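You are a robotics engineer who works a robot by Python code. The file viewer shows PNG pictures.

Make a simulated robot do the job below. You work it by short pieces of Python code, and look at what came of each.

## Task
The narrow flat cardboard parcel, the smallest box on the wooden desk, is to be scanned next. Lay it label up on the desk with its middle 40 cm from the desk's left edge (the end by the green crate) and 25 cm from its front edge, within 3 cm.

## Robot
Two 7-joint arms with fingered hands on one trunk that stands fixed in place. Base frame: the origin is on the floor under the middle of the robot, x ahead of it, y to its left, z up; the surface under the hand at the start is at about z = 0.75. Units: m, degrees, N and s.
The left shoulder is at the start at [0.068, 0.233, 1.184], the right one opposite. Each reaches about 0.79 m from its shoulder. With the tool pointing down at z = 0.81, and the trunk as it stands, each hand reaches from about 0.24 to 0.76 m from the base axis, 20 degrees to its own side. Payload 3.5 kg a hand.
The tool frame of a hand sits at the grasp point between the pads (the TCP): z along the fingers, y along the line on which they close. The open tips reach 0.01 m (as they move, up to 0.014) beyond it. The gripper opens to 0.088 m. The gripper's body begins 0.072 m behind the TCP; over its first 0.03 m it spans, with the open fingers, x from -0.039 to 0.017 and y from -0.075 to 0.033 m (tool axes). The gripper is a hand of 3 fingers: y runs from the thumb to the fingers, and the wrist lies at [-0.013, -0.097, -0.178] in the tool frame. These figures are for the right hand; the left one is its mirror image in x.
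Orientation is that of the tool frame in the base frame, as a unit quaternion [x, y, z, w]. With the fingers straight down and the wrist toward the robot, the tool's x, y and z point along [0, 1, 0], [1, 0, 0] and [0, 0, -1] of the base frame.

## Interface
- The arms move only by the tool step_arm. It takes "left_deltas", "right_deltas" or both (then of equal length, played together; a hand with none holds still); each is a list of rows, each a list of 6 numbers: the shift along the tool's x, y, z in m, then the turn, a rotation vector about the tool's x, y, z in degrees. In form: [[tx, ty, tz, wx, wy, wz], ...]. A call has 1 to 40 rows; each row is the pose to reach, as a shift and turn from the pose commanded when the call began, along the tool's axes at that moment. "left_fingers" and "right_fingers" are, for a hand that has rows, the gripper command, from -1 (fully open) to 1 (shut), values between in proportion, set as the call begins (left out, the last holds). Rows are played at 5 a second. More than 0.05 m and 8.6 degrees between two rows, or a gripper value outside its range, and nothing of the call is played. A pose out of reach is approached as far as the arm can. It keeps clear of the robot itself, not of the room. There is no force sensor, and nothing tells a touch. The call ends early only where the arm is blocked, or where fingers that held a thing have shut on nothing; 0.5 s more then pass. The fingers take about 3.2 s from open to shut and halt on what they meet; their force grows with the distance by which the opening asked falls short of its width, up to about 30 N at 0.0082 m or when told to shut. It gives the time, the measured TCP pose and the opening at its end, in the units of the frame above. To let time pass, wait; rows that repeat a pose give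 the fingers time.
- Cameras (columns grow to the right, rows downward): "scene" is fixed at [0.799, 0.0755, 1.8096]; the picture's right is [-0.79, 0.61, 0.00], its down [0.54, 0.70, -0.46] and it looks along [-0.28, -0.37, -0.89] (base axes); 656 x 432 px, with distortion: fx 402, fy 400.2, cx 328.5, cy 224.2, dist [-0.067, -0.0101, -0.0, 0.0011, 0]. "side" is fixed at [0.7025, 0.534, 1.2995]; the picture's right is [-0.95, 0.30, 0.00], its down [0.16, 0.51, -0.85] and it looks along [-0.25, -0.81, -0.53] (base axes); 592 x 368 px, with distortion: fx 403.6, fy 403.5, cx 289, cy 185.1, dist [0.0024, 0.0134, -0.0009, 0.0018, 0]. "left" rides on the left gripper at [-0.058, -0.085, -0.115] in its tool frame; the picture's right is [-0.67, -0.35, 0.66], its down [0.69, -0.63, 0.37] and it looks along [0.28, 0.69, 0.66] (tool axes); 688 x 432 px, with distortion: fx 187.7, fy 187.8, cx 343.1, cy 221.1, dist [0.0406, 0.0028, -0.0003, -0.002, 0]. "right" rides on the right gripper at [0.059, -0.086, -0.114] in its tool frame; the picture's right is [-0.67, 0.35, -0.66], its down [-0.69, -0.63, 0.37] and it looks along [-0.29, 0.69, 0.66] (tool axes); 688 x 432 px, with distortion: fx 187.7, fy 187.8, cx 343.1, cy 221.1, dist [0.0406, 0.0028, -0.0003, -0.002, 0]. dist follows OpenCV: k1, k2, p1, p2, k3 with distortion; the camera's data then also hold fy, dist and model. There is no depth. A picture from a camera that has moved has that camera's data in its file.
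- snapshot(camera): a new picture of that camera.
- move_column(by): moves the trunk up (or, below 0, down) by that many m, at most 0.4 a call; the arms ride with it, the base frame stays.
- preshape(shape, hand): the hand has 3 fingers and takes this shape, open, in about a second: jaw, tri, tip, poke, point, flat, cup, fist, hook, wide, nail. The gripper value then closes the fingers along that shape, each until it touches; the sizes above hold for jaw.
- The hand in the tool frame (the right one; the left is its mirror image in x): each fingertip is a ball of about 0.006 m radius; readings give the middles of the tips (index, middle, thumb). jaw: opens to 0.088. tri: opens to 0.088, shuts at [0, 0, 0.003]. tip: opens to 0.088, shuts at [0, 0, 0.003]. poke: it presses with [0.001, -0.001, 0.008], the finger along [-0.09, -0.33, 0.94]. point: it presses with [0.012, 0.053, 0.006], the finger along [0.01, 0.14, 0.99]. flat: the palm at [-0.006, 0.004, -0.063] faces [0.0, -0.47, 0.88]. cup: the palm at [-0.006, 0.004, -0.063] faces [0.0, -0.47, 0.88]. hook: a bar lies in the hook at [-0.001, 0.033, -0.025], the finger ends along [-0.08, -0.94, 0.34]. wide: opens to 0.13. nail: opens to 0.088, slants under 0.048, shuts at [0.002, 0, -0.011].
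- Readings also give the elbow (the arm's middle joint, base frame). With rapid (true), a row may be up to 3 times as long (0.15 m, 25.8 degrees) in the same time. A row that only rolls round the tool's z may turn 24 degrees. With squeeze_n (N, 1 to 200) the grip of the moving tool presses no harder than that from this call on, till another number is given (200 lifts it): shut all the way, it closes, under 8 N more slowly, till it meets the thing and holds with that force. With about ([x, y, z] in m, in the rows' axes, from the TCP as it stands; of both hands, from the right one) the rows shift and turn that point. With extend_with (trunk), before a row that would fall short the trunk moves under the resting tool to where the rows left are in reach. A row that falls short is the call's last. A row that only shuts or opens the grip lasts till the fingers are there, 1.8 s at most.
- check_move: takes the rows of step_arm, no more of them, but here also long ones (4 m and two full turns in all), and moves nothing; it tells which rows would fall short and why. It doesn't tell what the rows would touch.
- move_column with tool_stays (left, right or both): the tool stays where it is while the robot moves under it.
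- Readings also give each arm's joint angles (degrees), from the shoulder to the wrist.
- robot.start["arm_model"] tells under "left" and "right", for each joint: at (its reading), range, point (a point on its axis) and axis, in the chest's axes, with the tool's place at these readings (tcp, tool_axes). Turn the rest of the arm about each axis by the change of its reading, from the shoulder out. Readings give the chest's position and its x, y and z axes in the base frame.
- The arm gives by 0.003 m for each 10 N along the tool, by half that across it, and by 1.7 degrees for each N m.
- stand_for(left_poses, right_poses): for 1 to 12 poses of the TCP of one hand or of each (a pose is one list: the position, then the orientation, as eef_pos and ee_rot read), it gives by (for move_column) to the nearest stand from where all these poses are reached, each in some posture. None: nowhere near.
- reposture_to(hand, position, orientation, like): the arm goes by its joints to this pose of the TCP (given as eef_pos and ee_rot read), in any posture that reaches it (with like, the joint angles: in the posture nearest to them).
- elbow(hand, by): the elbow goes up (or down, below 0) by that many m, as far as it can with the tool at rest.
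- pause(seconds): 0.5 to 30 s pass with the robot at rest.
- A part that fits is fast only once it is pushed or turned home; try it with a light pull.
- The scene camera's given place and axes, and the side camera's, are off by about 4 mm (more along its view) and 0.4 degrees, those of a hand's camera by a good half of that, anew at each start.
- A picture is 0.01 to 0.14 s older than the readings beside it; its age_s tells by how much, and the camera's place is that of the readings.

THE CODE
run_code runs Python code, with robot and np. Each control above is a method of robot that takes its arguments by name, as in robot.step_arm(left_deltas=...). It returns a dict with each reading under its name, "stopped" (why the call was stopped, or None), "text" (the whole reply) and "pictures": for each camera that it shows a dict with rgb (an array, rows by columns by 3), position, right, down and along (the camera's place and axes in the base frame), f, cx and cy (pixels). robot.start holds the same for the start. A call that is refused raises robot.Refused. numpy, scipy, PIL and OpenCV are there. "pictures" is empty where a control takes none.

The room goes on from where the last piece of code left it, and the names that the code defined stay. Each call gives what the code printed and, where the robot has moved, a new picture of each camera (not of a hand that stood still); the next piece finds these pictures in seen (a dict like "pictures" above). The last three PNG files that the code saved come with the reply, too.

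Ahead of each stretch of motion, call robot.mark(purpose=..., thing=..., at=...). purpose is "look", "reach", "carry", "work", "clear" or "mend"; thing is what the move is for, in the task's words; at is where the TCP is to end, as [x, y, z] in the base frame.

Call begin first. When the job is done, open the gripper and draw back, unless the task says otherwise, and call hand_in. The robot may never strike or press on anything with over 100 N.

Request:
begin()

```text
The code runs in /workdir/runs/start0.
clock: 0.0
left_eef_pos: [0.5593, -0.039, 1.0526]
left_ee_rot: [0.706, 0.708, 0.0, -0.002]
left_width: 0.0877
left_shape: jaw
left_fingertips: [[-0.0048, 0.0492, 0.0022], [0.0088, 0.0498, 0.0034], [-0.0006, -0.05, 0.0008]]
left_joint angles: [104.6, 29.9, -77.5, 84.9, 93.6, -96.4, 109.5]
left_elbow: [0.364, 0.2474, 1.239]
right_eef_pos: [0.3049, -0.4457, 0.9834]
right_ee_rot: [0.707, 0.707, 0.001, -0.002]
right_width: 0.0875
right_shape: jaw
right_fingertips: [[0.0053, 0.0496, 0.0021], [-0.009, 0.0508, 0.0032], [0.0003, -0.0503, 0.0011]]
right_joint angles: [26.2, 143.5, -62.3, 138.1, 7.7, -2.5, 112.1]
right_elbow: [0.0265, -0.4418, 1.3853]
trunk travel left (down, up): [-0.243, 0.212]
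chest position: [0.0102, -0.0019, 1.1673]
chest axes: [[0.9925, 0.0004, -0.122], [-0.0002, 1.0, 0.0015], [0.122, -0.0015, 0.9925]]
at 0 s; pictures: scene, right, left, side
```

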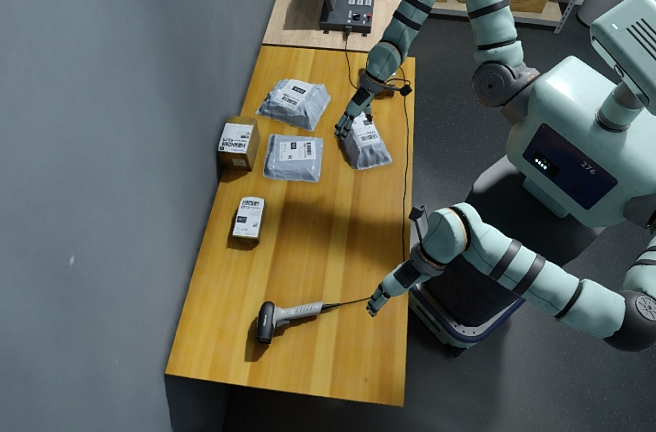

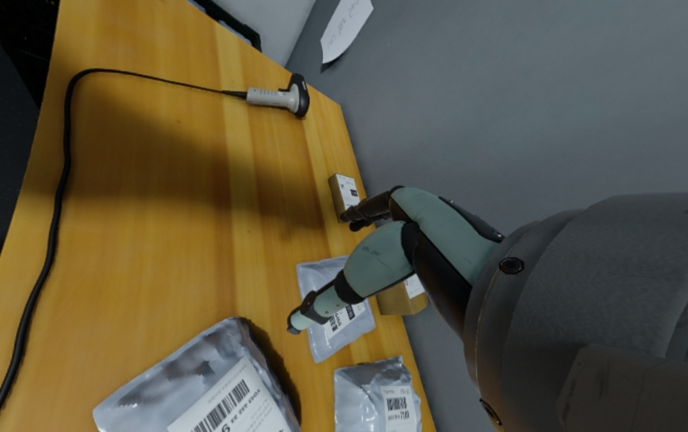

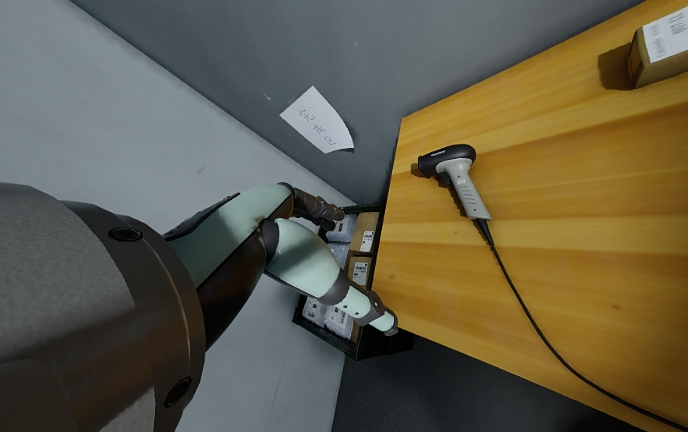

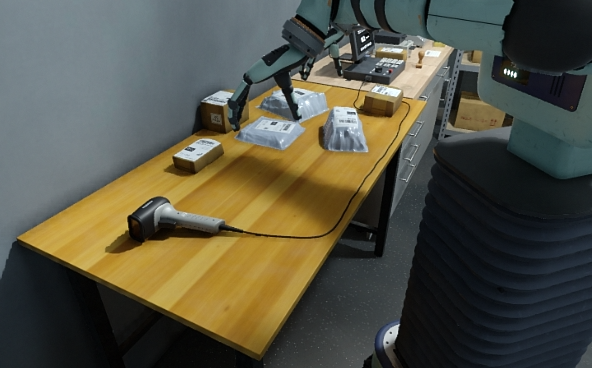

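```python
import cv2, json
from PIL import Image
from scipy.spatial.transform import Rotation as R
S=robot.start
print(S.keys())
P=S['pictures']
for k,v in P.items():
    print(k,{a:(b if a!='rgb' else b.shape) for a,b in v.items()})
print(S['arm_model'])
def save(pic,name,box=None,s=3):
    im=Image.fromarray(np.asarray(pic['rgb']).astype(np.uint8))
    if box: im=im.crop(box)
    im=im.resize((int(im.width*s),int(im.height*s)),Image.BICUBIC); im.save(name)
save(P['scene'],'a.png',(150,0,450,432),3)
save(P['side'],'b.png',None,2.5)
```

```text
dict_keys(['stopped', 'text', 'clock', 'left_eef_pos', 'left_ee_rot', 'left_width', 'left_shape', 'left_fingertips', 'left_joint angles', 'left_elbow', 'right_eef_pos', 'right_ee_rot', 'right_width', 'right_shape', 'right_fingertips', 'right_joint angles', 'right_elbow', 'trunk travel left (down, up)', 'chest position', 'chest axes', 'pictures', 'arm_model'])
scene {'position': array([0.799 , 0.0755, 1.8096]), 'right': array([-0.7924,  0.61  ,  0.    ]), 'down': array([ 0.5402,  0.7018, -0.4644]), 'along': array([-0.2833, -0.368 , -0.8856]), 'f': 402.0, 'cx': 328.5, 'cy': 224.2, 'fy': 400.2, 'dist': array([-0.067 , -0.0101, -0.    ,  0.0011,  0.    ]), 'model': 'radial', 'age_s': 0.073, 'rgb': (432, 656, 3)}
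right {'position': array([ 0.2185, -0.3871,  1.0975]), 'right': array([ 0.3506, -0.6712,  0.6532]), 'down': array([-0.6305, -0.6848, -0.3653]), 'along': array([ 0.6926, -0.2838, -0.6633]), 'f': 187.7, 'cx': 343.1, 'cy': 221.1, 'fy': 187.8, 'dist': array([ 0.0406,  0.0028, -0.0003, -0.002 ,  0.    ]), 'model': 'radial', 'age_s': 0.02, 'rgb': (432, 688, 3)}
left {'position': array([ 0.4743, -0.0987,  1.1691]), 'right': array([-0.3499, -0.6698, -0.6549]), 'down': array([-0.6317,  0.685 , -0.3629]), 'along': array([ 0.6917,  0.2867, -0.6628]), 'f': 187.7, 'cx': 343.1, 'cy': 221.1, 'fy': 187.8, 'dist': array([ 0.0406,  0.0028, -0.0003, -0.002 ,  0.    ]), 'model': 'radial', 'age_s': 0.031, 'rgb': (432, 688, 3)}
side {'position': array([0.7025, 0.534 , 1.2995]), 'right': array([-0.9548,  0.2974,  0.    ]), 'down': array([ 0.1574,  0.5054, -0.8484]), 'along': array([-0.2523, -0.81  , -0.5293]), 'f': 403.6, 'cx': 289.0, 'cy': 185.1, 'fy': 403.5, 'dist': array([ 0.0024,  0.0134, -0.0009,  0.0018,  0.    ]), 'model': 'radial', 'age_s': 0.098, 'rgb': (368, 592, 3)}
{'left': {'at': [104.57, 29.85, -77.55, 84.91, 93.58, -96.4, 109.52], 'range': [[-66.0, 170.0], [-23.0, 147.0], [-147.0, 147.0], [2.0, 144.0], [-164.0, 164.0], [-164.0, 164.0], [-172.0, 172.0]], 'point': [[0.0371, 0.1747, 0.0007], [0.0563, 0.2348, 0.0245], [0.1416, 0.2472, 0.0517], [0.3449, 0.2476, 0.1144], [0.3932, 0.1652, 0.1229], [0.4391, -0.0237, 0.1225], [0.4773, -0.0238, 0.083]], 'axis': [[0.0005, -0.9558, -0.2941], [-0.2539, -0.2846, 0.9244], [-0.9436, -0.1371, -0.3013], [0.2937, 0.0733, -0.9531], [-0.236, 0.9718, 0.002], [-0.9345, 0.2882, -0.2091], [-0.6957, 0.001, 0.7184]], 'slides': [False, False, False, False, False, False, False], 'tcp': [0.5571, -0.0367, -0.042], 'tool_axes': [[-0.0007, 1.0, -0.0021], [0.9924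, 0.0009, 0.1233], [0.1233, -0.002, -0.9924]]}, 'right': {'at': [26.17, 143.54, -62.29, 138.07, 7.71, -2.48, 112.07], 'range': [[-66.0, 170.0], [-23.0, 147.0], [-147.0, 147.0], [2.0, 144.0], [-164.0, 164.0], [-164.0, 164.0], [-172.0, 172.0]], 'point': [[0.037, -0.1713, 0.0012], [0.0458, -0.2381, 0.0033], [0.022, -0.2933, 0.0707], [-0.0124, -0.4403, 0.2206], [0.061, -0.4626, 0.1629], [0.1942, -0.4561, 0.0215], [0.2324, -0.4562, -0.018]], 'axis': [[-0.0009, -0.9549, 0.2969], [-0.8965, -0.1308, -0.4232], [-0.2633, -0.6111, 0.7465], [0.6281, 0.4787, 0.6134], [0.6852, 0.0333, -0.7276], [0.9245, 0.3256, 0.1981], [0.6955, -0.0015, -0.7185]], 'slides': [False, False, False, False, False, False, False], 'tcp': [0.3122, -0.4437, -0.1431], 'tool_axes': [[0.0002, 1.0, -0.0018], [0.9924, 0.0, 0.123], [0.123, -0.0018, -0.9924]]}}
at 0 s; pictures: a.png, b.png
```

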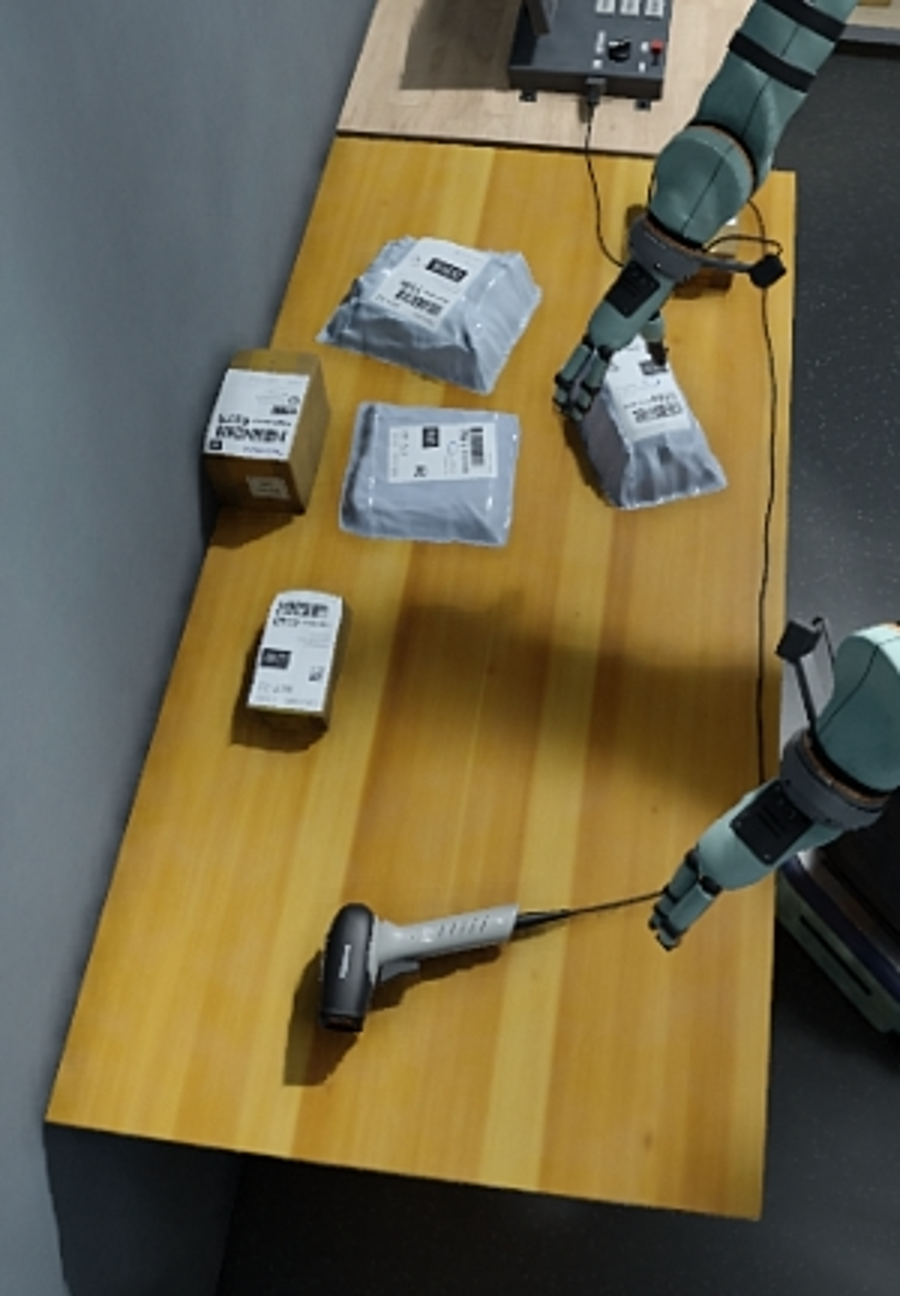

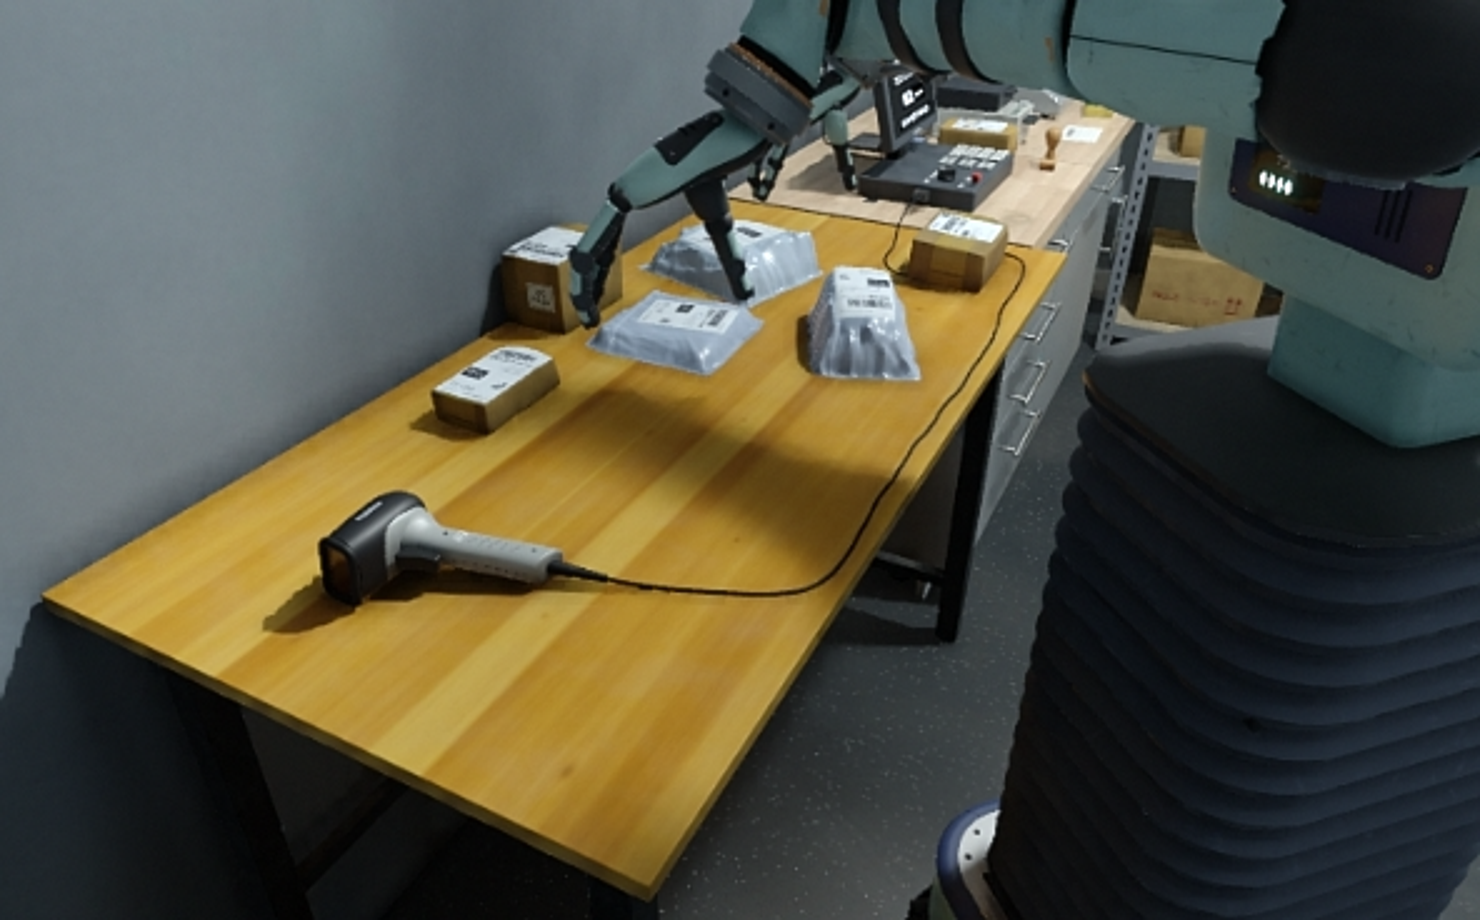

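```python
def K(p): return np.array([[p['f'],0,p['cx']],[0,p.get('fy',p['f']),p['cy']],[0,0,1.]])
def Rc(p): return np.array([p['right'],p['down'],p['along']],float).T
def ray(p,u,v):
    n=cv2.undistortPointsIter(np.array([[[u,v]]],float),K(p),np.array(p['dist'],float),None,None,(3,100,1e-9))[0,0]
    d=Rc(p)@np.array([n[0],n[1],1]); return np.array(p['position'],float),d/np.linalg.norm(d)
def onz(p,u,v,z):
    o,d=ray(p,u,v); return o+d*(z-o[2])/d[2]
def proj(p,X):
    X=np.atleast_2d(X).astype(float)
    c=(X-p['position'])@Rc(p)
    return cv2.projectPoints(c,np.zeros(3),np.zeros(3),K(p),np.array(p['dist'],float))[0][:,0]
def tri(obs):
    A=np.zeros((3,3));b=np.zeros(3);rs=[]
    for p,u,v in obs:
        o,d=ray(p,u,v);M=np.eye(3)-np.outer(d,d);A+=M;b+=M@o;rs.append((o,M))
    X=np.linalg.solve(A,b);return X,[np.linalg.norm(M@(X-o)) for o,M in rs]
np.set_printoptions(precision=4,suppress=True)
from PIL import ImageDraw
def zoom(pic,box,s=10,grid=10,pts=None):
    im=Image.fromarray(np.asarray(pic['rgb']).astype(np.uint8)).crop(box)
    im=im.resize((im.width*s,im.height*s),Image.BICUBIC)
    d=ImageDraw.Draw(im)
    for x in range(-(-box[0]//grid)*grid,box[2],grid):
        X=(x-box[0]+.5)*s; d.line([X,0,X,8],fill='red'); d.text((X+2,8),str(x),fill='red')
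    for y in range(-(-box[1]//grid)*grid,box[3],grid):
        Y=(y-box[1]+.5)*s; d.line([0,Y,8,Y],fill='red'); d.text((10,Y-4),str(y),fill='red')
    if pts is not None:
        for u,v in pts:
            X=(u-box[0]+.5)*s;Y=(v-box[1]+.5)*s; d.ellipse([X-3,Y-3,X+3,Y+3],outline='red')
    return im
def sheet(ims,name):
    W=sum(i.width for i in ims);H=max(i.height for i in ims)
    o=Image.new('RGB',(W,H));x=0
    for i in ims: o.paste(i,(x,0));x+=i.width
    o.save(name)
sheet([zoom(P['scene'],(215,185,285,260)),zoom(P['side'],(160,120,240,195))],'a.png')
sheet([zoom(P['right'],(315,160,385,235)),zoom(P['left'],(590,0,688,100),8)],'b.png')
sheet([zoom(P['side'],(350,70,420,130)),zoom(P['left'],(270,180,430,380),4,20)],'c.png')
for nm,obs in {'back left':[('scene',165.5,373),('side',17,238),('left',402,118),('right',340,105)],'front left':[('scene',403,406),('side',260,355)]}.items():
    print(nm,tri([(P[c],u,v) for c,u,v in obs]))
    for c,u,v in obs: print(c,onz(P[c],u,v,.75))
```

```text
back left (array([ 1.0529, -0.278 ,  0.7483]), [np.float64(0.002591758569596226), np.float64(0.0035644276476089376), np.float64(0.0033680271023382798), np.float64(0.0033121789438283573)])
scene [ 1.0499 -0.2779  0.75  ]
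side [ 1.0556 -0.2756  0.75  ]
left [ 1.0532 -0.281   0.75  ]
right [ 1.0432 -0.2767  0.75  ]
front left (array([0.6253, 0.1446, 0.7421]), [np.float64(0.0036236389935709336), np.float64(0.0036236389935706535)])
scene [0.6229 0.144  0.75  ]
side [0.63   0.1507 0.75  ]
at 0 s; pictures: a.png, b.png, c.png
```

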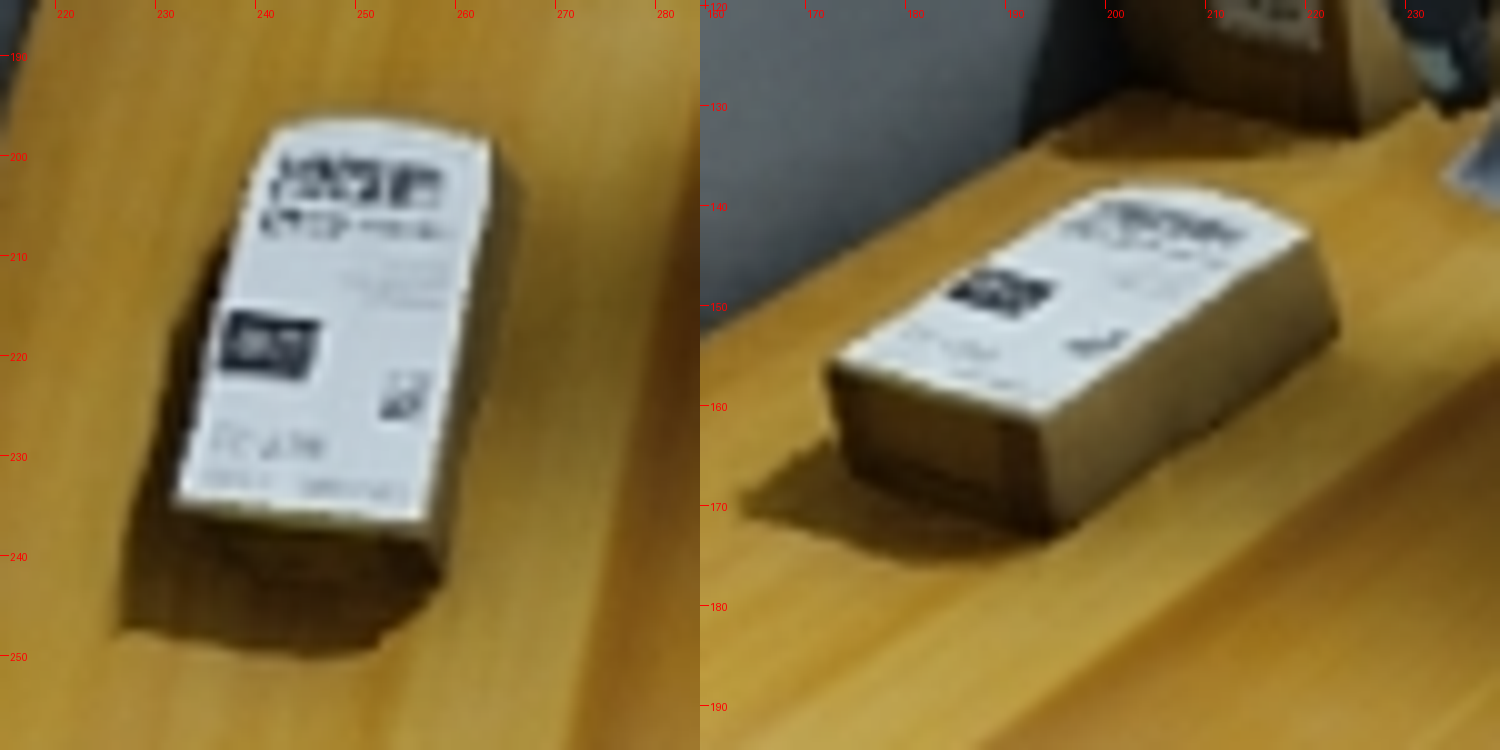

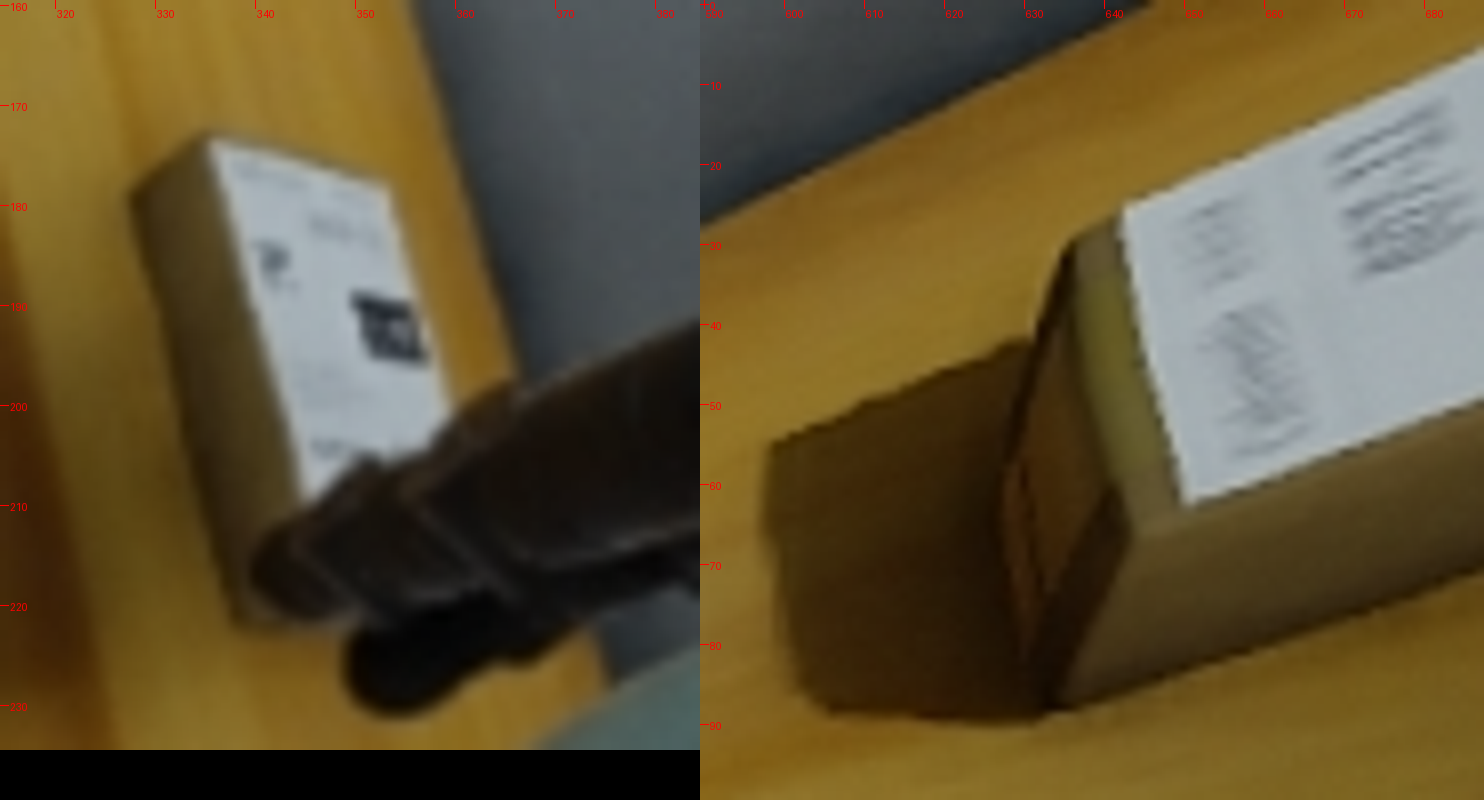

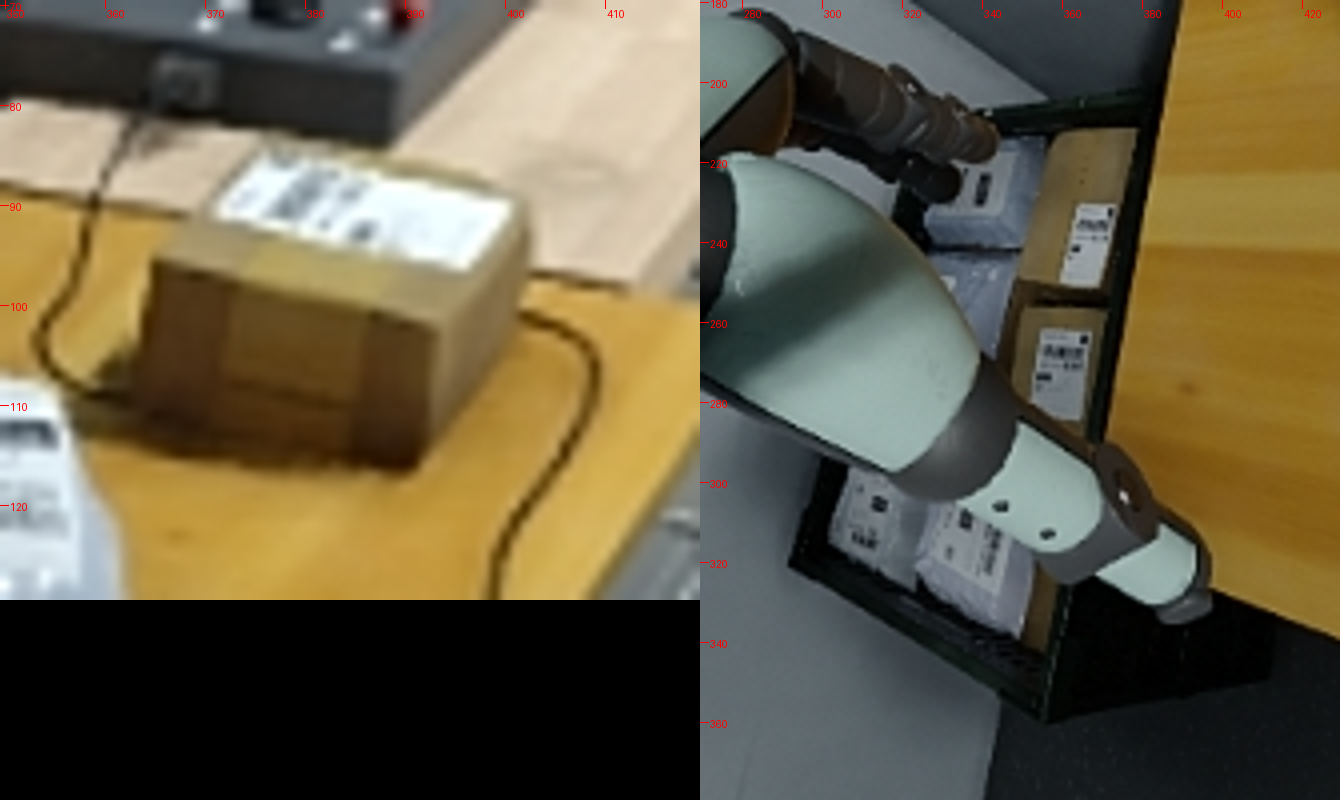

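```python
def T(obs,PP=None):
    PP=PP or P
    X,e=tri([(PP[c],u,v) for c,u,v in obs]); return X,np.round(e,4)
pts={'label LB':[('scene',232,234.8),('side',173,155.3),('right',353.3,178.2),('left',642.3,25.5)],
'label LF':[('scene',256.8,236.6),('side',193.5,161),('right',335.3,173.5),('left',650.3,62.5)],
'top RF':[('scene',263.6,198.7),('side',220.6,142.7)],
'top RB':[('scene',241.5,197.7),('side',199.5,138.6)],
'bot LF':[('scene',258.8,243),('side',195.2,173.3),('right',327.5,179.3),('left',634,88)],
'bot RF':[('scene',267,204.5),('side',223.4,152.8),('right',338,222)],
'black':[('scene',241.3,219),('side',189.6,148.7),('right',353.6,192.3)]}
for k,o in pts.items(): print(k,*T(o))
for uv in [(362.5,112),(391,116),(402,99)]: print(onz(P['side'],*uv,.748))
def ortho(p,z,x0=-0.2,x1=1.15,y0=-1.2,y1=0.25,res=.002):
    xs=np.arange(x1,x0,-res);ys=np.arange(y1,y0,-res)
    X,Y=np.meshgrid(xs,ys,indexing='ij')
    W=np.stack([X.ravel(),Y.ravel(),np.full(X.size,z)],1)
    c=(W-p['position'])@Rc(p); x=c[:,0]/c[:,2];y=c[:,1]/c[:,2];r2=x*x+y*y
    k1,k2,p1,p2,k3=p['dist'];f=1+k1*r2+k2*r2**2
    u=p['f']*(x*f+2*p1*x*y+p2*(r2+2*x*x))+p['cx'];v=p['fy']*(y*f+p1*(r2+2*y*y)+2*p2*x*y)+p['cy']
    u[c[:,2]<=0.01]=-10
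    return Image.fromarray(cv2.remap(np.asarray(p['rgb']).astype(np.uint8),u.reshape(X.shape).astype('f4'),v.reshape(X.shape).astype('f4'),cv2.INTER_CUBIC))
sheet([ortho(P['scene'],.748),ortho(P['side'],.748)],'a.png')
sheet([zoom(P['scene'],(150,355,190,395)),zoom(P['scene'],(385,385,425,425)),zoom(P['side'],(0,220,40,260)),zoom(P['side'],(240,328,280,368))],'b.png')
```

```text
label LB [ 0.7111 -0.4863  0.7882] [0.0026 0.0033 0.0061 0.0031]
label LF [ 0.6596 -0.4366  0.7883] [0.0045 0.0051 0.0076 0.0024]
top RF [ 0.5746 -0.5372  0.7839] [0.0026 0.0026]
top RB [ 0.628  -0.5789  0.7864] [0.0049 0.0049]
bot LF [ 0.6609 -0.434   0.7522] [0.0042 0.0041 0.0065 0.0014]
bot RF [ 0.5694 -0.5292  0.7511] [0.0037 0.004  0.0061]
black [ 0.6642 -0.511   0.7882] [0.0052 0.0037 0.0067]
[ 0.0358 -0.7094  0.748 ]
[-0.0437 -0.6447  0.748 ]
[-0.1712 -0.7859  0.748 ]
at 0 s; pictures: a.png, b.png
```

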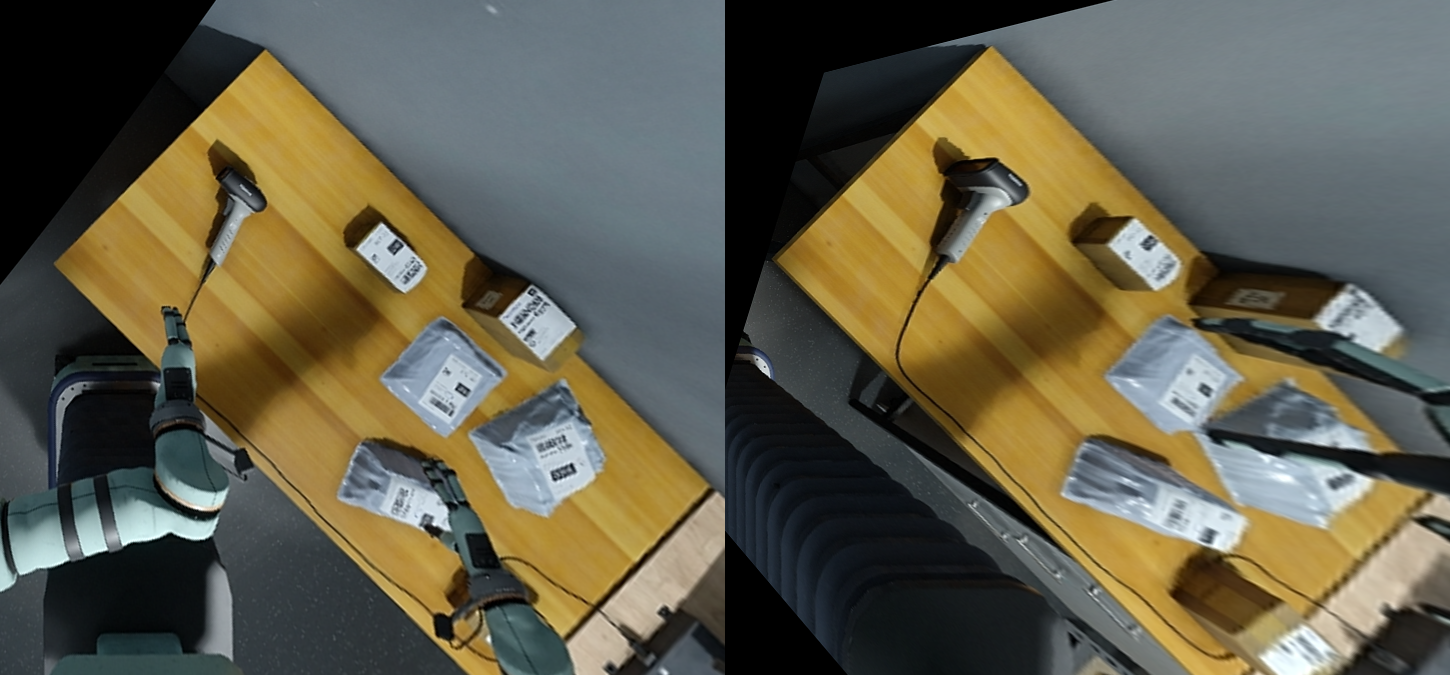

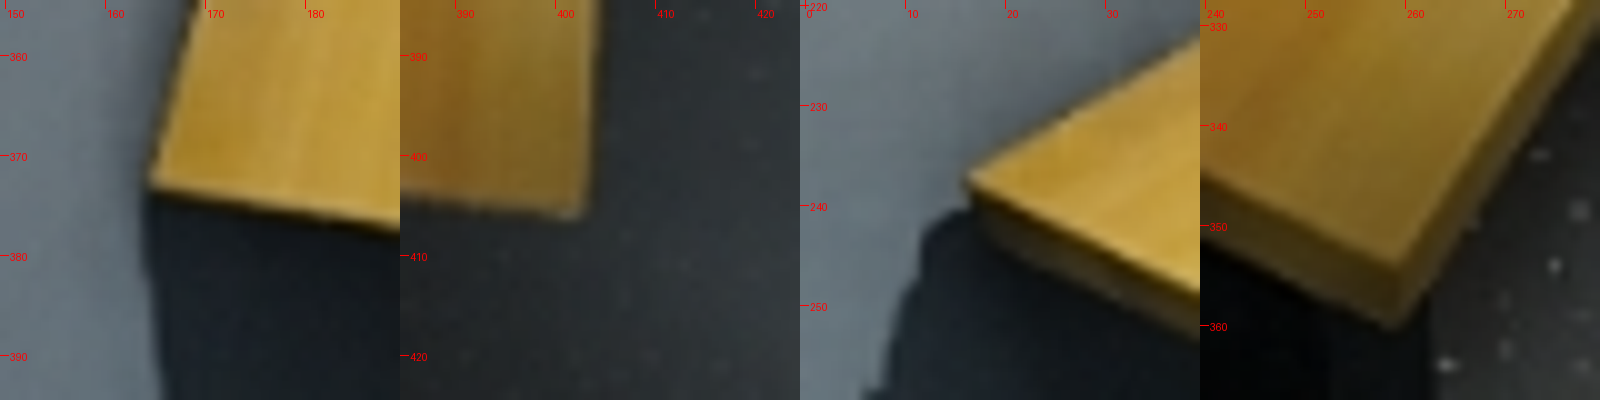

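```python
from scipy.optimize import least_squares
from scipy.ndimage import map_coordinates
def edgepts(p,A,B,n=60,w=6):
    # subpixel edge along projection of 3D segment A-B
    im=np.asarray(p['rgb']).astype(float); g=im[...,0]-im[...,2]*0.6
    ts=np.linspace(0,1,n); X=A+(B-A)*ts[:,None]; uv=proj(p,X); uv2=proj(p,X+(B-A)*.002)
    out=[]
    for a,b in zip(uv,uv2):
        if not(8<a[0]<im.shape[1]-8 and 8<a[1]<im.shape[0]-8): continue
        t=(b-a)/np.linalg.norm(b-a); nn=np.array([-t[1],t[0]]); s=np.arange(-w,w,.1)
        prof=sum(map_coordinates(g,[(a[1]+k*t[1]+s*nn[1]),(a[0]+k*t[0]+s*nn[0])],order=3) for k in(-1,0,1))/3
        d=np.abs(np.gradient(prof,.1)); i=d.argmax()
        if d[i]>12: out.append(a+s[i]*nn)
    return np.array(out)
FL=np.array([.625,.146,.75]);BL=np.array([1.052,-.277,.75]); e_in=(BL-FL)/np.linalg.norm(BL-FL); e_r=np.array([e_in[1],-e_in[0],0])
print(e_in,e_r)
E={}
E['scene','left']=edgepts(P['scene'],FL+.02*e_in,BL-.02*e_in)
E['scene','front']=edgepts(P['scene'],FL+.02*e_r,FL+1.2*e_r,100)
E['scene','back']=edgepts(P['scene'],BL+.02*e_r,BL+.55*e_r)
E['side','back']=edgepts(P['side'],BL+.02*e_r,BL+.55*e_r)
E['side','left']=edgepts(P['side'],FL+.02*e_in,BL-.02*e_in,w=3)
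E['left','left']=edgepts(P['left'],FL+.1*e_in,BL-.02*e_in)
E['left','front']=edgepts(P['left'],FL+.1*e_r,FL+.6*e_r)
E['left','back']=edgepts(P['left'],BL+.02*e_r,BL+.55*e_r)
E['right','front']=edgepts(P['right'],FL+.1*e_r,FL+.8*e_r)
E['right','back']=edgepts(P['right'],BL+.02*e_r,BL+.45*e_r)
E['right','left']=edgepts(P['right'],FL+.1*e_in,BL-.22*e_in)
ims=[]
for c in P:
    im=Image.fromarray(np.asarray(P[c]['rgb']).astype(np.uint8)).copy();d=ImageDraw.Draw(im)
    for (cc,e),v in E.items():
        if cc==c:
            for u in v: d.point(tuple(u+.5),fill='red')
    ims.append(im)
sheet(ims[:2],'a.png');sheet(ims[2:],'b.png')
sheet([zoom(P['left'],(385,100,425,140)),zoom(P['right'],(320,85,360,125)),zoom(P['scene'],(355,280,400,325)),zoom(P['side'],(220,90,310,140),6)],'c.png')
```

```text
[ 0.7104 -0.7038  0.    ] [-0.7038 -0.7104  0.    ]
at 0 s; pictures: a.png, b.png, c.png
```

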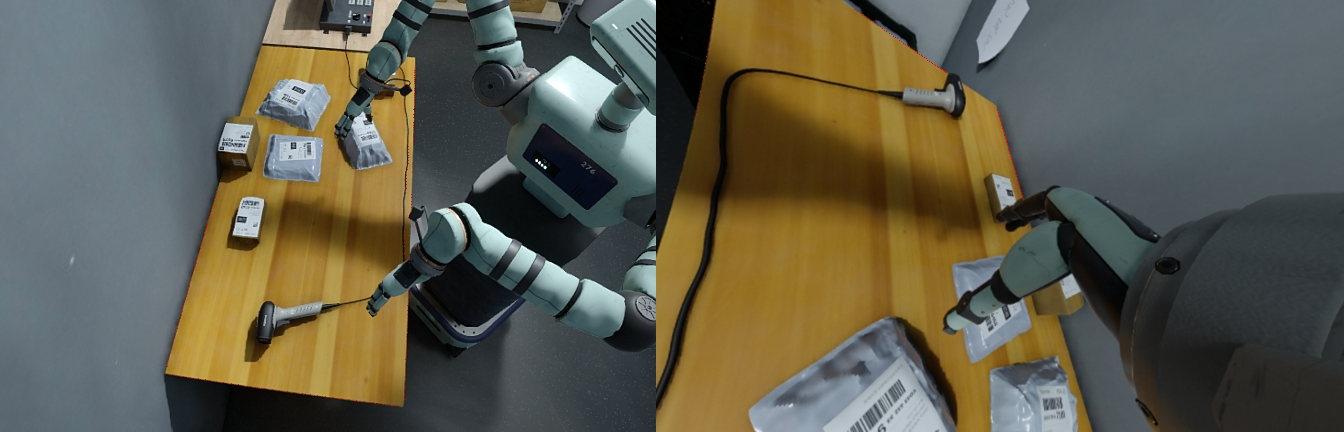

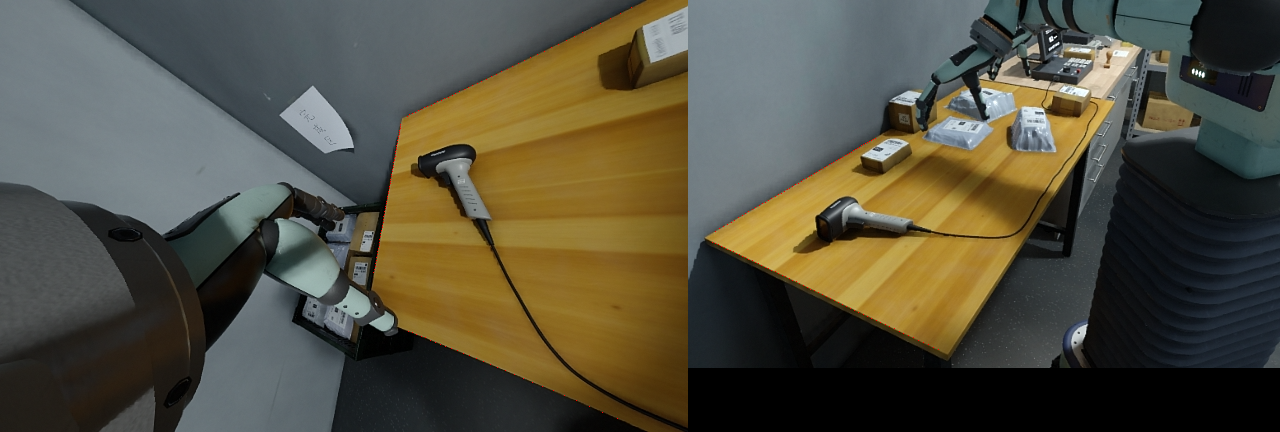

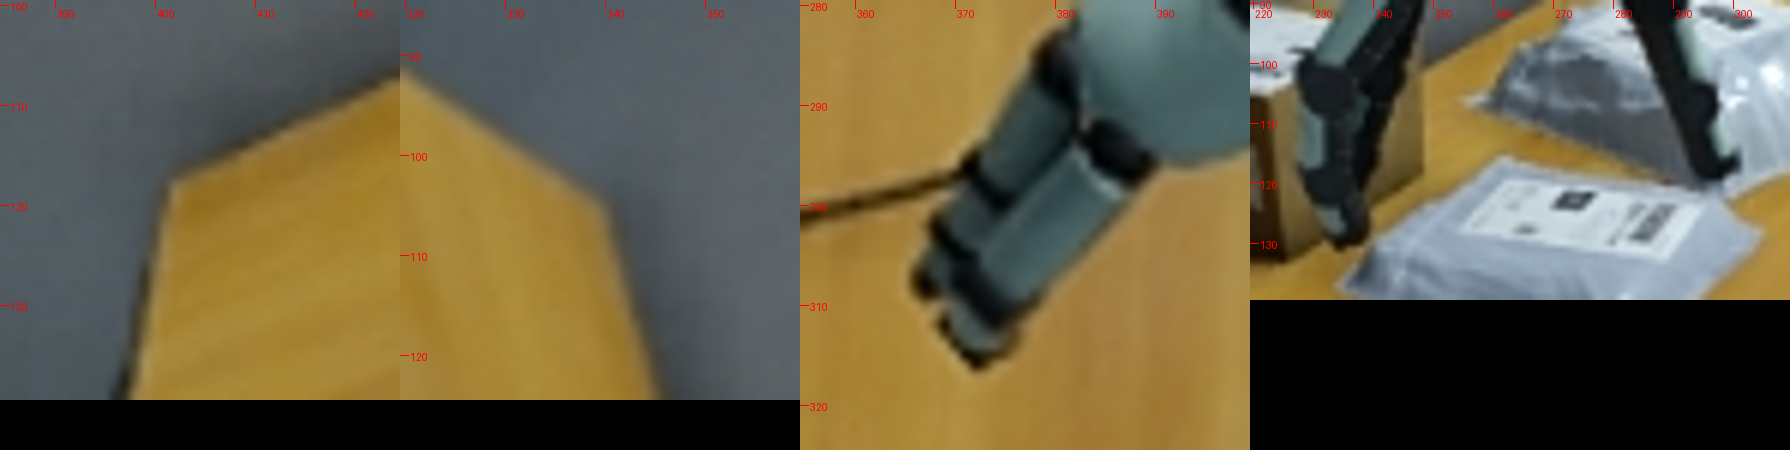

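```python
cams=list(P); names=list(pts)
def adj(p,d):
    q=dict(p); M=R.from_rotvec(d[3:]).as_matrix()@Rc(p)
    q['position']=p['position']+d[:3]; q['right'],q['down'],q['along']=M.T; return q
EN={k:np.c_[cv2.undistortPointsIter(v[:,None,:].copy(),K(P[k[0]]),P[k[0]]['dist'],None,None,(3,100,1e-9))[:,0],np.ones(len(v))] for k,v in E.items()}
def unpack(x):
    Q={c:adj(P[c],x[6*i:6*i+6]) for i,c in enumerate(cams)}
    fl=x[24:27];a=x[27];w=x[28]
    ei=np.array([np.cos(a),np.sin(a),0]);er=np.array([ei[1],-ei[0],0])
    return Q,fl,ei,er,w,x[29:].reshape(-1,3)
def res(x):
    Q,fl,ei,er,w,X=unpack(x);r=[]
    for i,c in enumerate(cams):
        sp,sa=(.004,.4) if c in('scene','side') else (.0027,.3)
        r+=list(x[6*i:6*i+3]/sp)+list(np.degrees(x[6*i+3:6*i+6])/sa)
    L={'left':(fl,ei),'front':(fl,er),'back':(fl+w*ei,er)}
    for (c,e),n in EN.items():
        A,d=L[e];nn=np.cross(A-Q[c]['position'],d)@Rc(Q[c]);r+=list(n@nn/np.linalg.norm(nn[:2])*Q[c]['f']/1.5)
    for k,Xk in zip(names,X):
        for c,u,v in pts[k]: r+=list((proj(Q[c],Xk)[0]-[u,v])/.6)
    return np.array(r)
x0=np.r_[np.zeros(24),FL,np.radians(-44.7),.6,np.concatenate([T(pts[k])[0] for k in names])]
sol=least_squares(res,x0,loss='soft_l1',x_scale=.003)
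Q,FL,e_in,e_r,W,X=unpack(sol.x)
print(sol.cost,FL,np.degrees(sol.x[27]),W)
print(np.sqrt(np.diag(np.linalg.inv(sol.jac.T@sol.jac)))[24:32])
for i,c in enumerate(cams): print(c,sol.x[6*i:6*i+3],np.degrees(sol.x[6*i+3:6*i+6]))
def desk(X): return np.array([(X-FL)@e_r,(X-FL)@e_in,X[2]-FL[2]])
for k,Xk in zip(names,X): print(k,Xk,desk(Xk),T(pts[k],Q)[1])
goal=FL+.4*e_r+.25*e_in;print('goal',goal)
```

```text
71.90110310673397 [0.6272 0.1484 0.7495] -44.89223207959951 0.602140978630158
[0.0026 0.0024 0.0037 0.0037 0.0028 0.0028 0.0034 0.0037]
scene [ 0.0014  0.0008 -0.0013] [ 0.1384 -0.1195 -0.3463]
right [-0.0002 -0.0013  0.0027] [-0.2637 -0.1578 -0.0381]
left [ 0.0002  0.0009 -0.002 ] [ 0.0601 -0.0159  0.1375]
side [-0.0014 -0.0001  0.0006] [ 0.0987  0.1416 -0.1448]
label LB [ 0.7096 -0.4846  0.7892] [0.3903 0.5051 0.0397] [0.0012 0.0009 0.0005 0.0007]
label LF [ 0.6588 -0.4348  0.7891] [0.3909 0.434  0.0395] [0.0008 0.0008 0.0013 0.0005]
top RF [ 0.5726 -0.5301  0.7853] [0.5192 0.4402 0.0357] [0.0001 0.0001]
top RB [ 0.6253 -0.5726  0.7869] [0.5122 0.5075 0.0374] [0.0022 0.0022]
bot LF [ 0.6605 -0.4316  0.7528] [0.3874 0.4329 0.0033] [0.0004 0.0004 0.0002 0.0007]
bot RF [ 0.5677 -0.5275  0.7522] [0.5208 0.4349 0.0027] [0.0013 0.0009 0.0007]
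black [ 0.6625 -0.5093  0.7894] [0.4411 0.4892 0.0399] [0.0008 0.0003 0.0007]
goal [ 0.522  -0.3114  0.7495]
at 0 s; pictures: none, as the robot has not moved
```

```python
def plane_view(p,O,ex,ey,wx,wy,res):
    xs=np.arange(wx[0],wx[1],res);ys=np.arange(wy[0],wy[1],res)
    Xg,Yg=np.meshgrid(xs,ys);Wp=O+Xg.reshape(-1,1)*ex+Yg.reshape(-1,1)*ey
    c=(Wp-p['position'])@Rc(p); x=c[:,0]/c[:,2];y=c[:,1]/c[:,2];r2=x*x+y*y
    k1,k2,p1,p2,k3=p['dist'];f=1+k1*r2+k2*r2**2
    u=p['f']*(x*f+2*p1*x*y+p2*(r2+2*x*x))+p['cx'];v=p['fy']*(y*f+p1*(r2+2*y*y)+2*p2*x*y)+p['cy']
    u[c[:,2]<=0.01]=-10
    im=Image.fromarray(cv2.remap(np.asarray(p['rgb']).astype(np.uint8),u.reshape(Xg.shape).astype('f4'),v.reshape(Xg.shape).astype('f4'),cv2.INTER_CUBIC))
    d=ImageDraw.Draw(im)
    for gx in np.arange(np.ceil(wx[0]*100),wx[1]*100):
        for gy in np.arange(np.ceil(wy[0]*100),wy[1]*100):
            a=(gx/100-wx[0])/res;b=(gy/100-wy[0])/res; d.ellipse([a-1,b-1,a+1,b+1],fill='red')
        if gx%2==0:d.text((a,0),'%d'%gx,fill='red')
    for gy in np.arange(np.ceil(wy[0]*100),wy[1]*100):
        if gy%2==0:d.text((0,(gy/100-wy[0])/res),'%d'%gy,fill='red')
    return im
RL=R.from_quat(S['left_ee_rot']).as_matrix()
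plane_view(Q['side'],np.array(S['left_eef_pos']),RL[:,1],RL[:,2],(-.1,.09),(-.13,.03),.0002).save('a.png')
sheet([plane_view(Q[c],FL+[0,0,.0385],e_r,-e_in,(.36,.55),(-.54,-.40),.0004) for c in('scene','side','right')],'b.png')
C=FL+.454*e_r+.4705*e_in; print(C)
def Rtool(yaw,tilt=0):
    a=np.radians(yaw);y=np.array([np.cos(a),np.sin(a),0]);z=np.array([0,0,-1.]);x=np.cross(y,z)
    return R.from_matrix(np.c_[x,y,z])*R.from_rotvec([np.radians(tilt),0,0])
def delta(p0,R0,p,R1): return list(R0.inv().apply(np.array(p)-p0))+list(np.degrees((R0.inv()*R1).as_rotvec()))
p0=np.array(S['right_eef_pos']);R0=R.from_quat(S['right_ee_rot'])
for tilt in(0,):
    Rg=Rtool(-44,tilt)
    poses=[list(np.r_[C[:2],z])+list(Rg.as_quat()) for z in(.85,.77)]+[list(np.r_[goal[:2],z])+list(Rg.as_quat()) for z in(.82,.77,.9)]
    print(robot.stand_for(right_poses=poses)['text'])
    print(robot.check_move(right_deltas=[delta(p0,R0,q[:3],Rg) for q in poses])['text'])
```

```text
[ 0.6401 -0.5053  0.7495]
by: -0.2
every row is in reach
right fingertips at the last pose, as now bent (base frame): [[0.558, -0.342, 0.899], [0.549, -0.353, 0.898], [0.484, -0.277, 0.9]]
at 0 s; pictures: scene, side, a.png, b.png
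```

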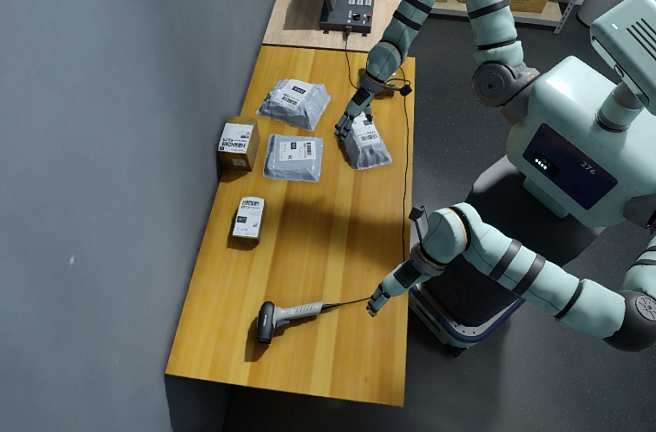

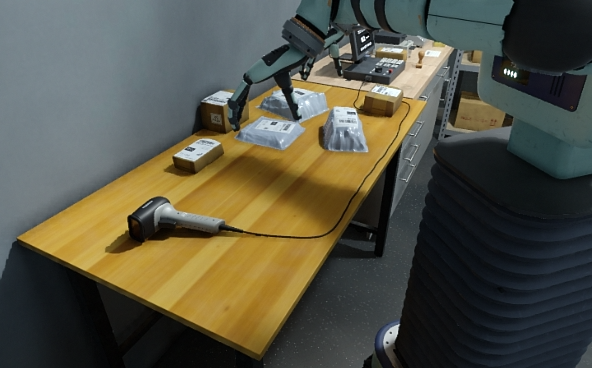

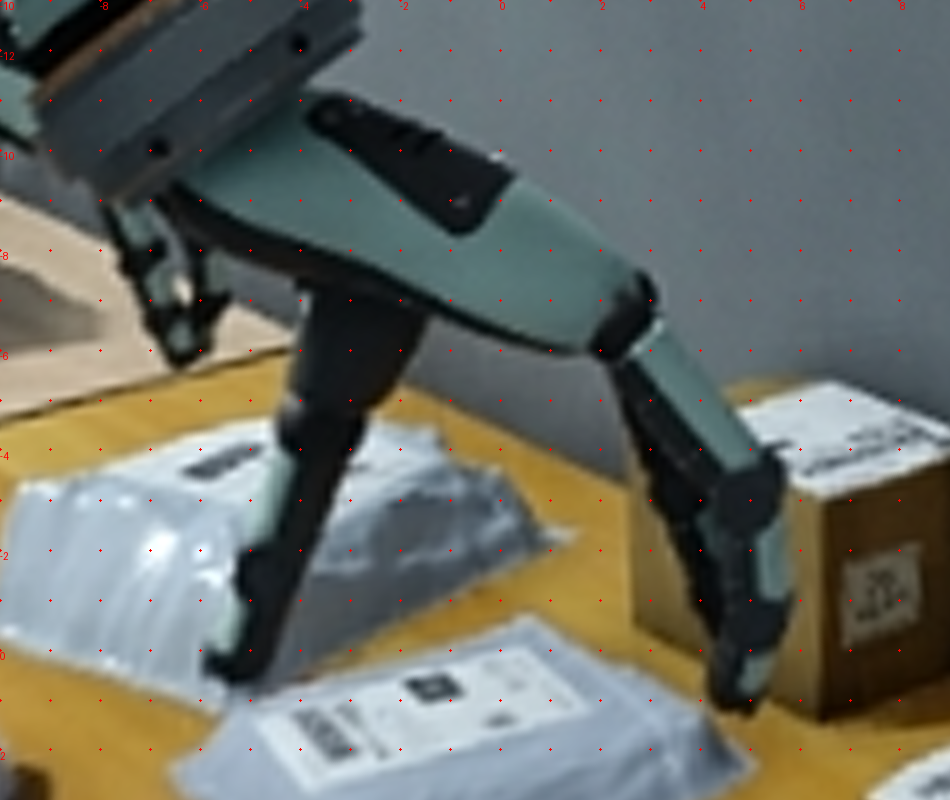

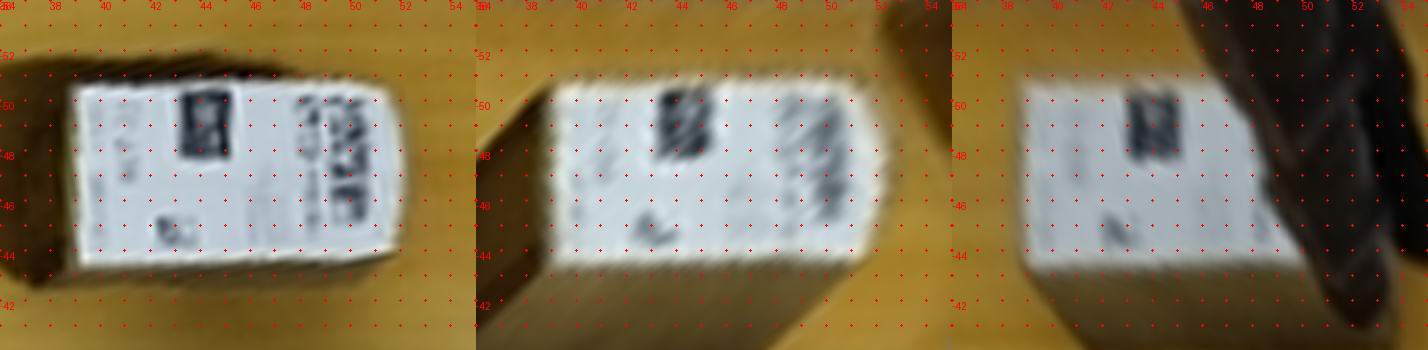

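```python
C=FL+.452*e_r+.470*e_in
for tilt in(0,-7,-10,-14):
    Rg=Rtool(-44.5,tilt); print('tilt',tilt,Rg.as_matrix()[:,2])
    poses=[list(np.r_[C[:2],z])+list(Rg.as_quat()) for z in(.85,.77)]+[list(np.r_[goal[:2],z])+list(Rg.as_quat()) for z in(.82,.77,.9)]
    print(robot.stand_for(right_poses=poses)['text'])
    for ex in(0,.01,.02,.035,.05):
        c=C+ex*e_in
        print(ex,robot.check_move(right_deltas=[delta(p0,R0,np.r_[c[:2],z],Rg) for z in(.85,.77)])['text'].split('\n')[0][:250])
```

```text
tilt 0 [ 0.  0. -1.]
by: -0.2
0 every row is in reach
0.01 every row is in reach
0.02 right hand would fall short: row 2 (row 2: the arm is stretched; short by 0.02 m and 0.0 degrees; the last pose is in reach with the trunk moved by -0.1 m; with extend_with the robot looks for a place from which the rows are in reach)
0.035 right hand would fall short: row 2 (row 2: the arm is stretched; short by 0.06 m and 0.0 degrees; the last pose is in reach with the trunk moved by -0.1 m; with extend_with the robot looks for a place from which the rows are in reach)
0.05 right hand would fall short: row 1, 2 (row 1: the arm is stretched; short by 0.01 m and 1.0 degrees; the last pose is in reach with the trunk moved by -0.15 m; with extend_with the robot looks for a place from which the rows are in reach)
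tilt -7 [ 0.0869 -0.0854 -0.9925]
by: -0.2
0 every row is in reach
0.01 every row is in reach
0.02 every row is in reach
0.035 right hand would fall short: row 2 (row 2: the arm is stretched; short by 0.019 m and 0.0 degrees; the last pose is in reach with the trunk moved by -0.1 m; with extend_with the robot looks for a place from which the rows are in reach)
0.05 right hand would fall short: row 2 (row 2: the arm is stretched; short by 0.058 m and 0.0 degrees; the last pose is in reach with the trunk moved by -0.1 m; with extend_with the robot looks for a place from which the rows are in reach)
tilt -10 [ 0.1239 -0.1217 -0.9848]
by: -0.2
0 every row is in reach
0.01 every row is in reach
0.02 every row is in reach
0.035 right hand would fall short: row 2 (row 2: the arm is stretched; short by 0.008 m and 0.0 degrees; the last pose is in reach with the trunk moved by -0.1 m; with extend_with the robot looks for a place from which the rows are in reach)
0.05 right hand would fall short: row 2 (row 2: the arm is stretched; short by 0.04 m and 0.0 degrees; the last pose is in reach with the trunk moved by -0.1 m; with extend_with the robot looks for a place from which the rows are in reach)
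tilt -14 [ 0.1726 -0.1696 -0.9703]
by: -0.2
0 every row is in reach
0.01 every row is in reach
0.02 every row is in reach
0.035 every row is in reach
0.05 right hand would fall short: row 2 (row 2: the arm is stretched; short by 0.026 m and 0.0 degrees; the last pose is in reach with the trunk moved by -0.1 m; with extend_with the robot looks for a place from which the rows are in reach)
at 0 s; pictures: scene, side
```

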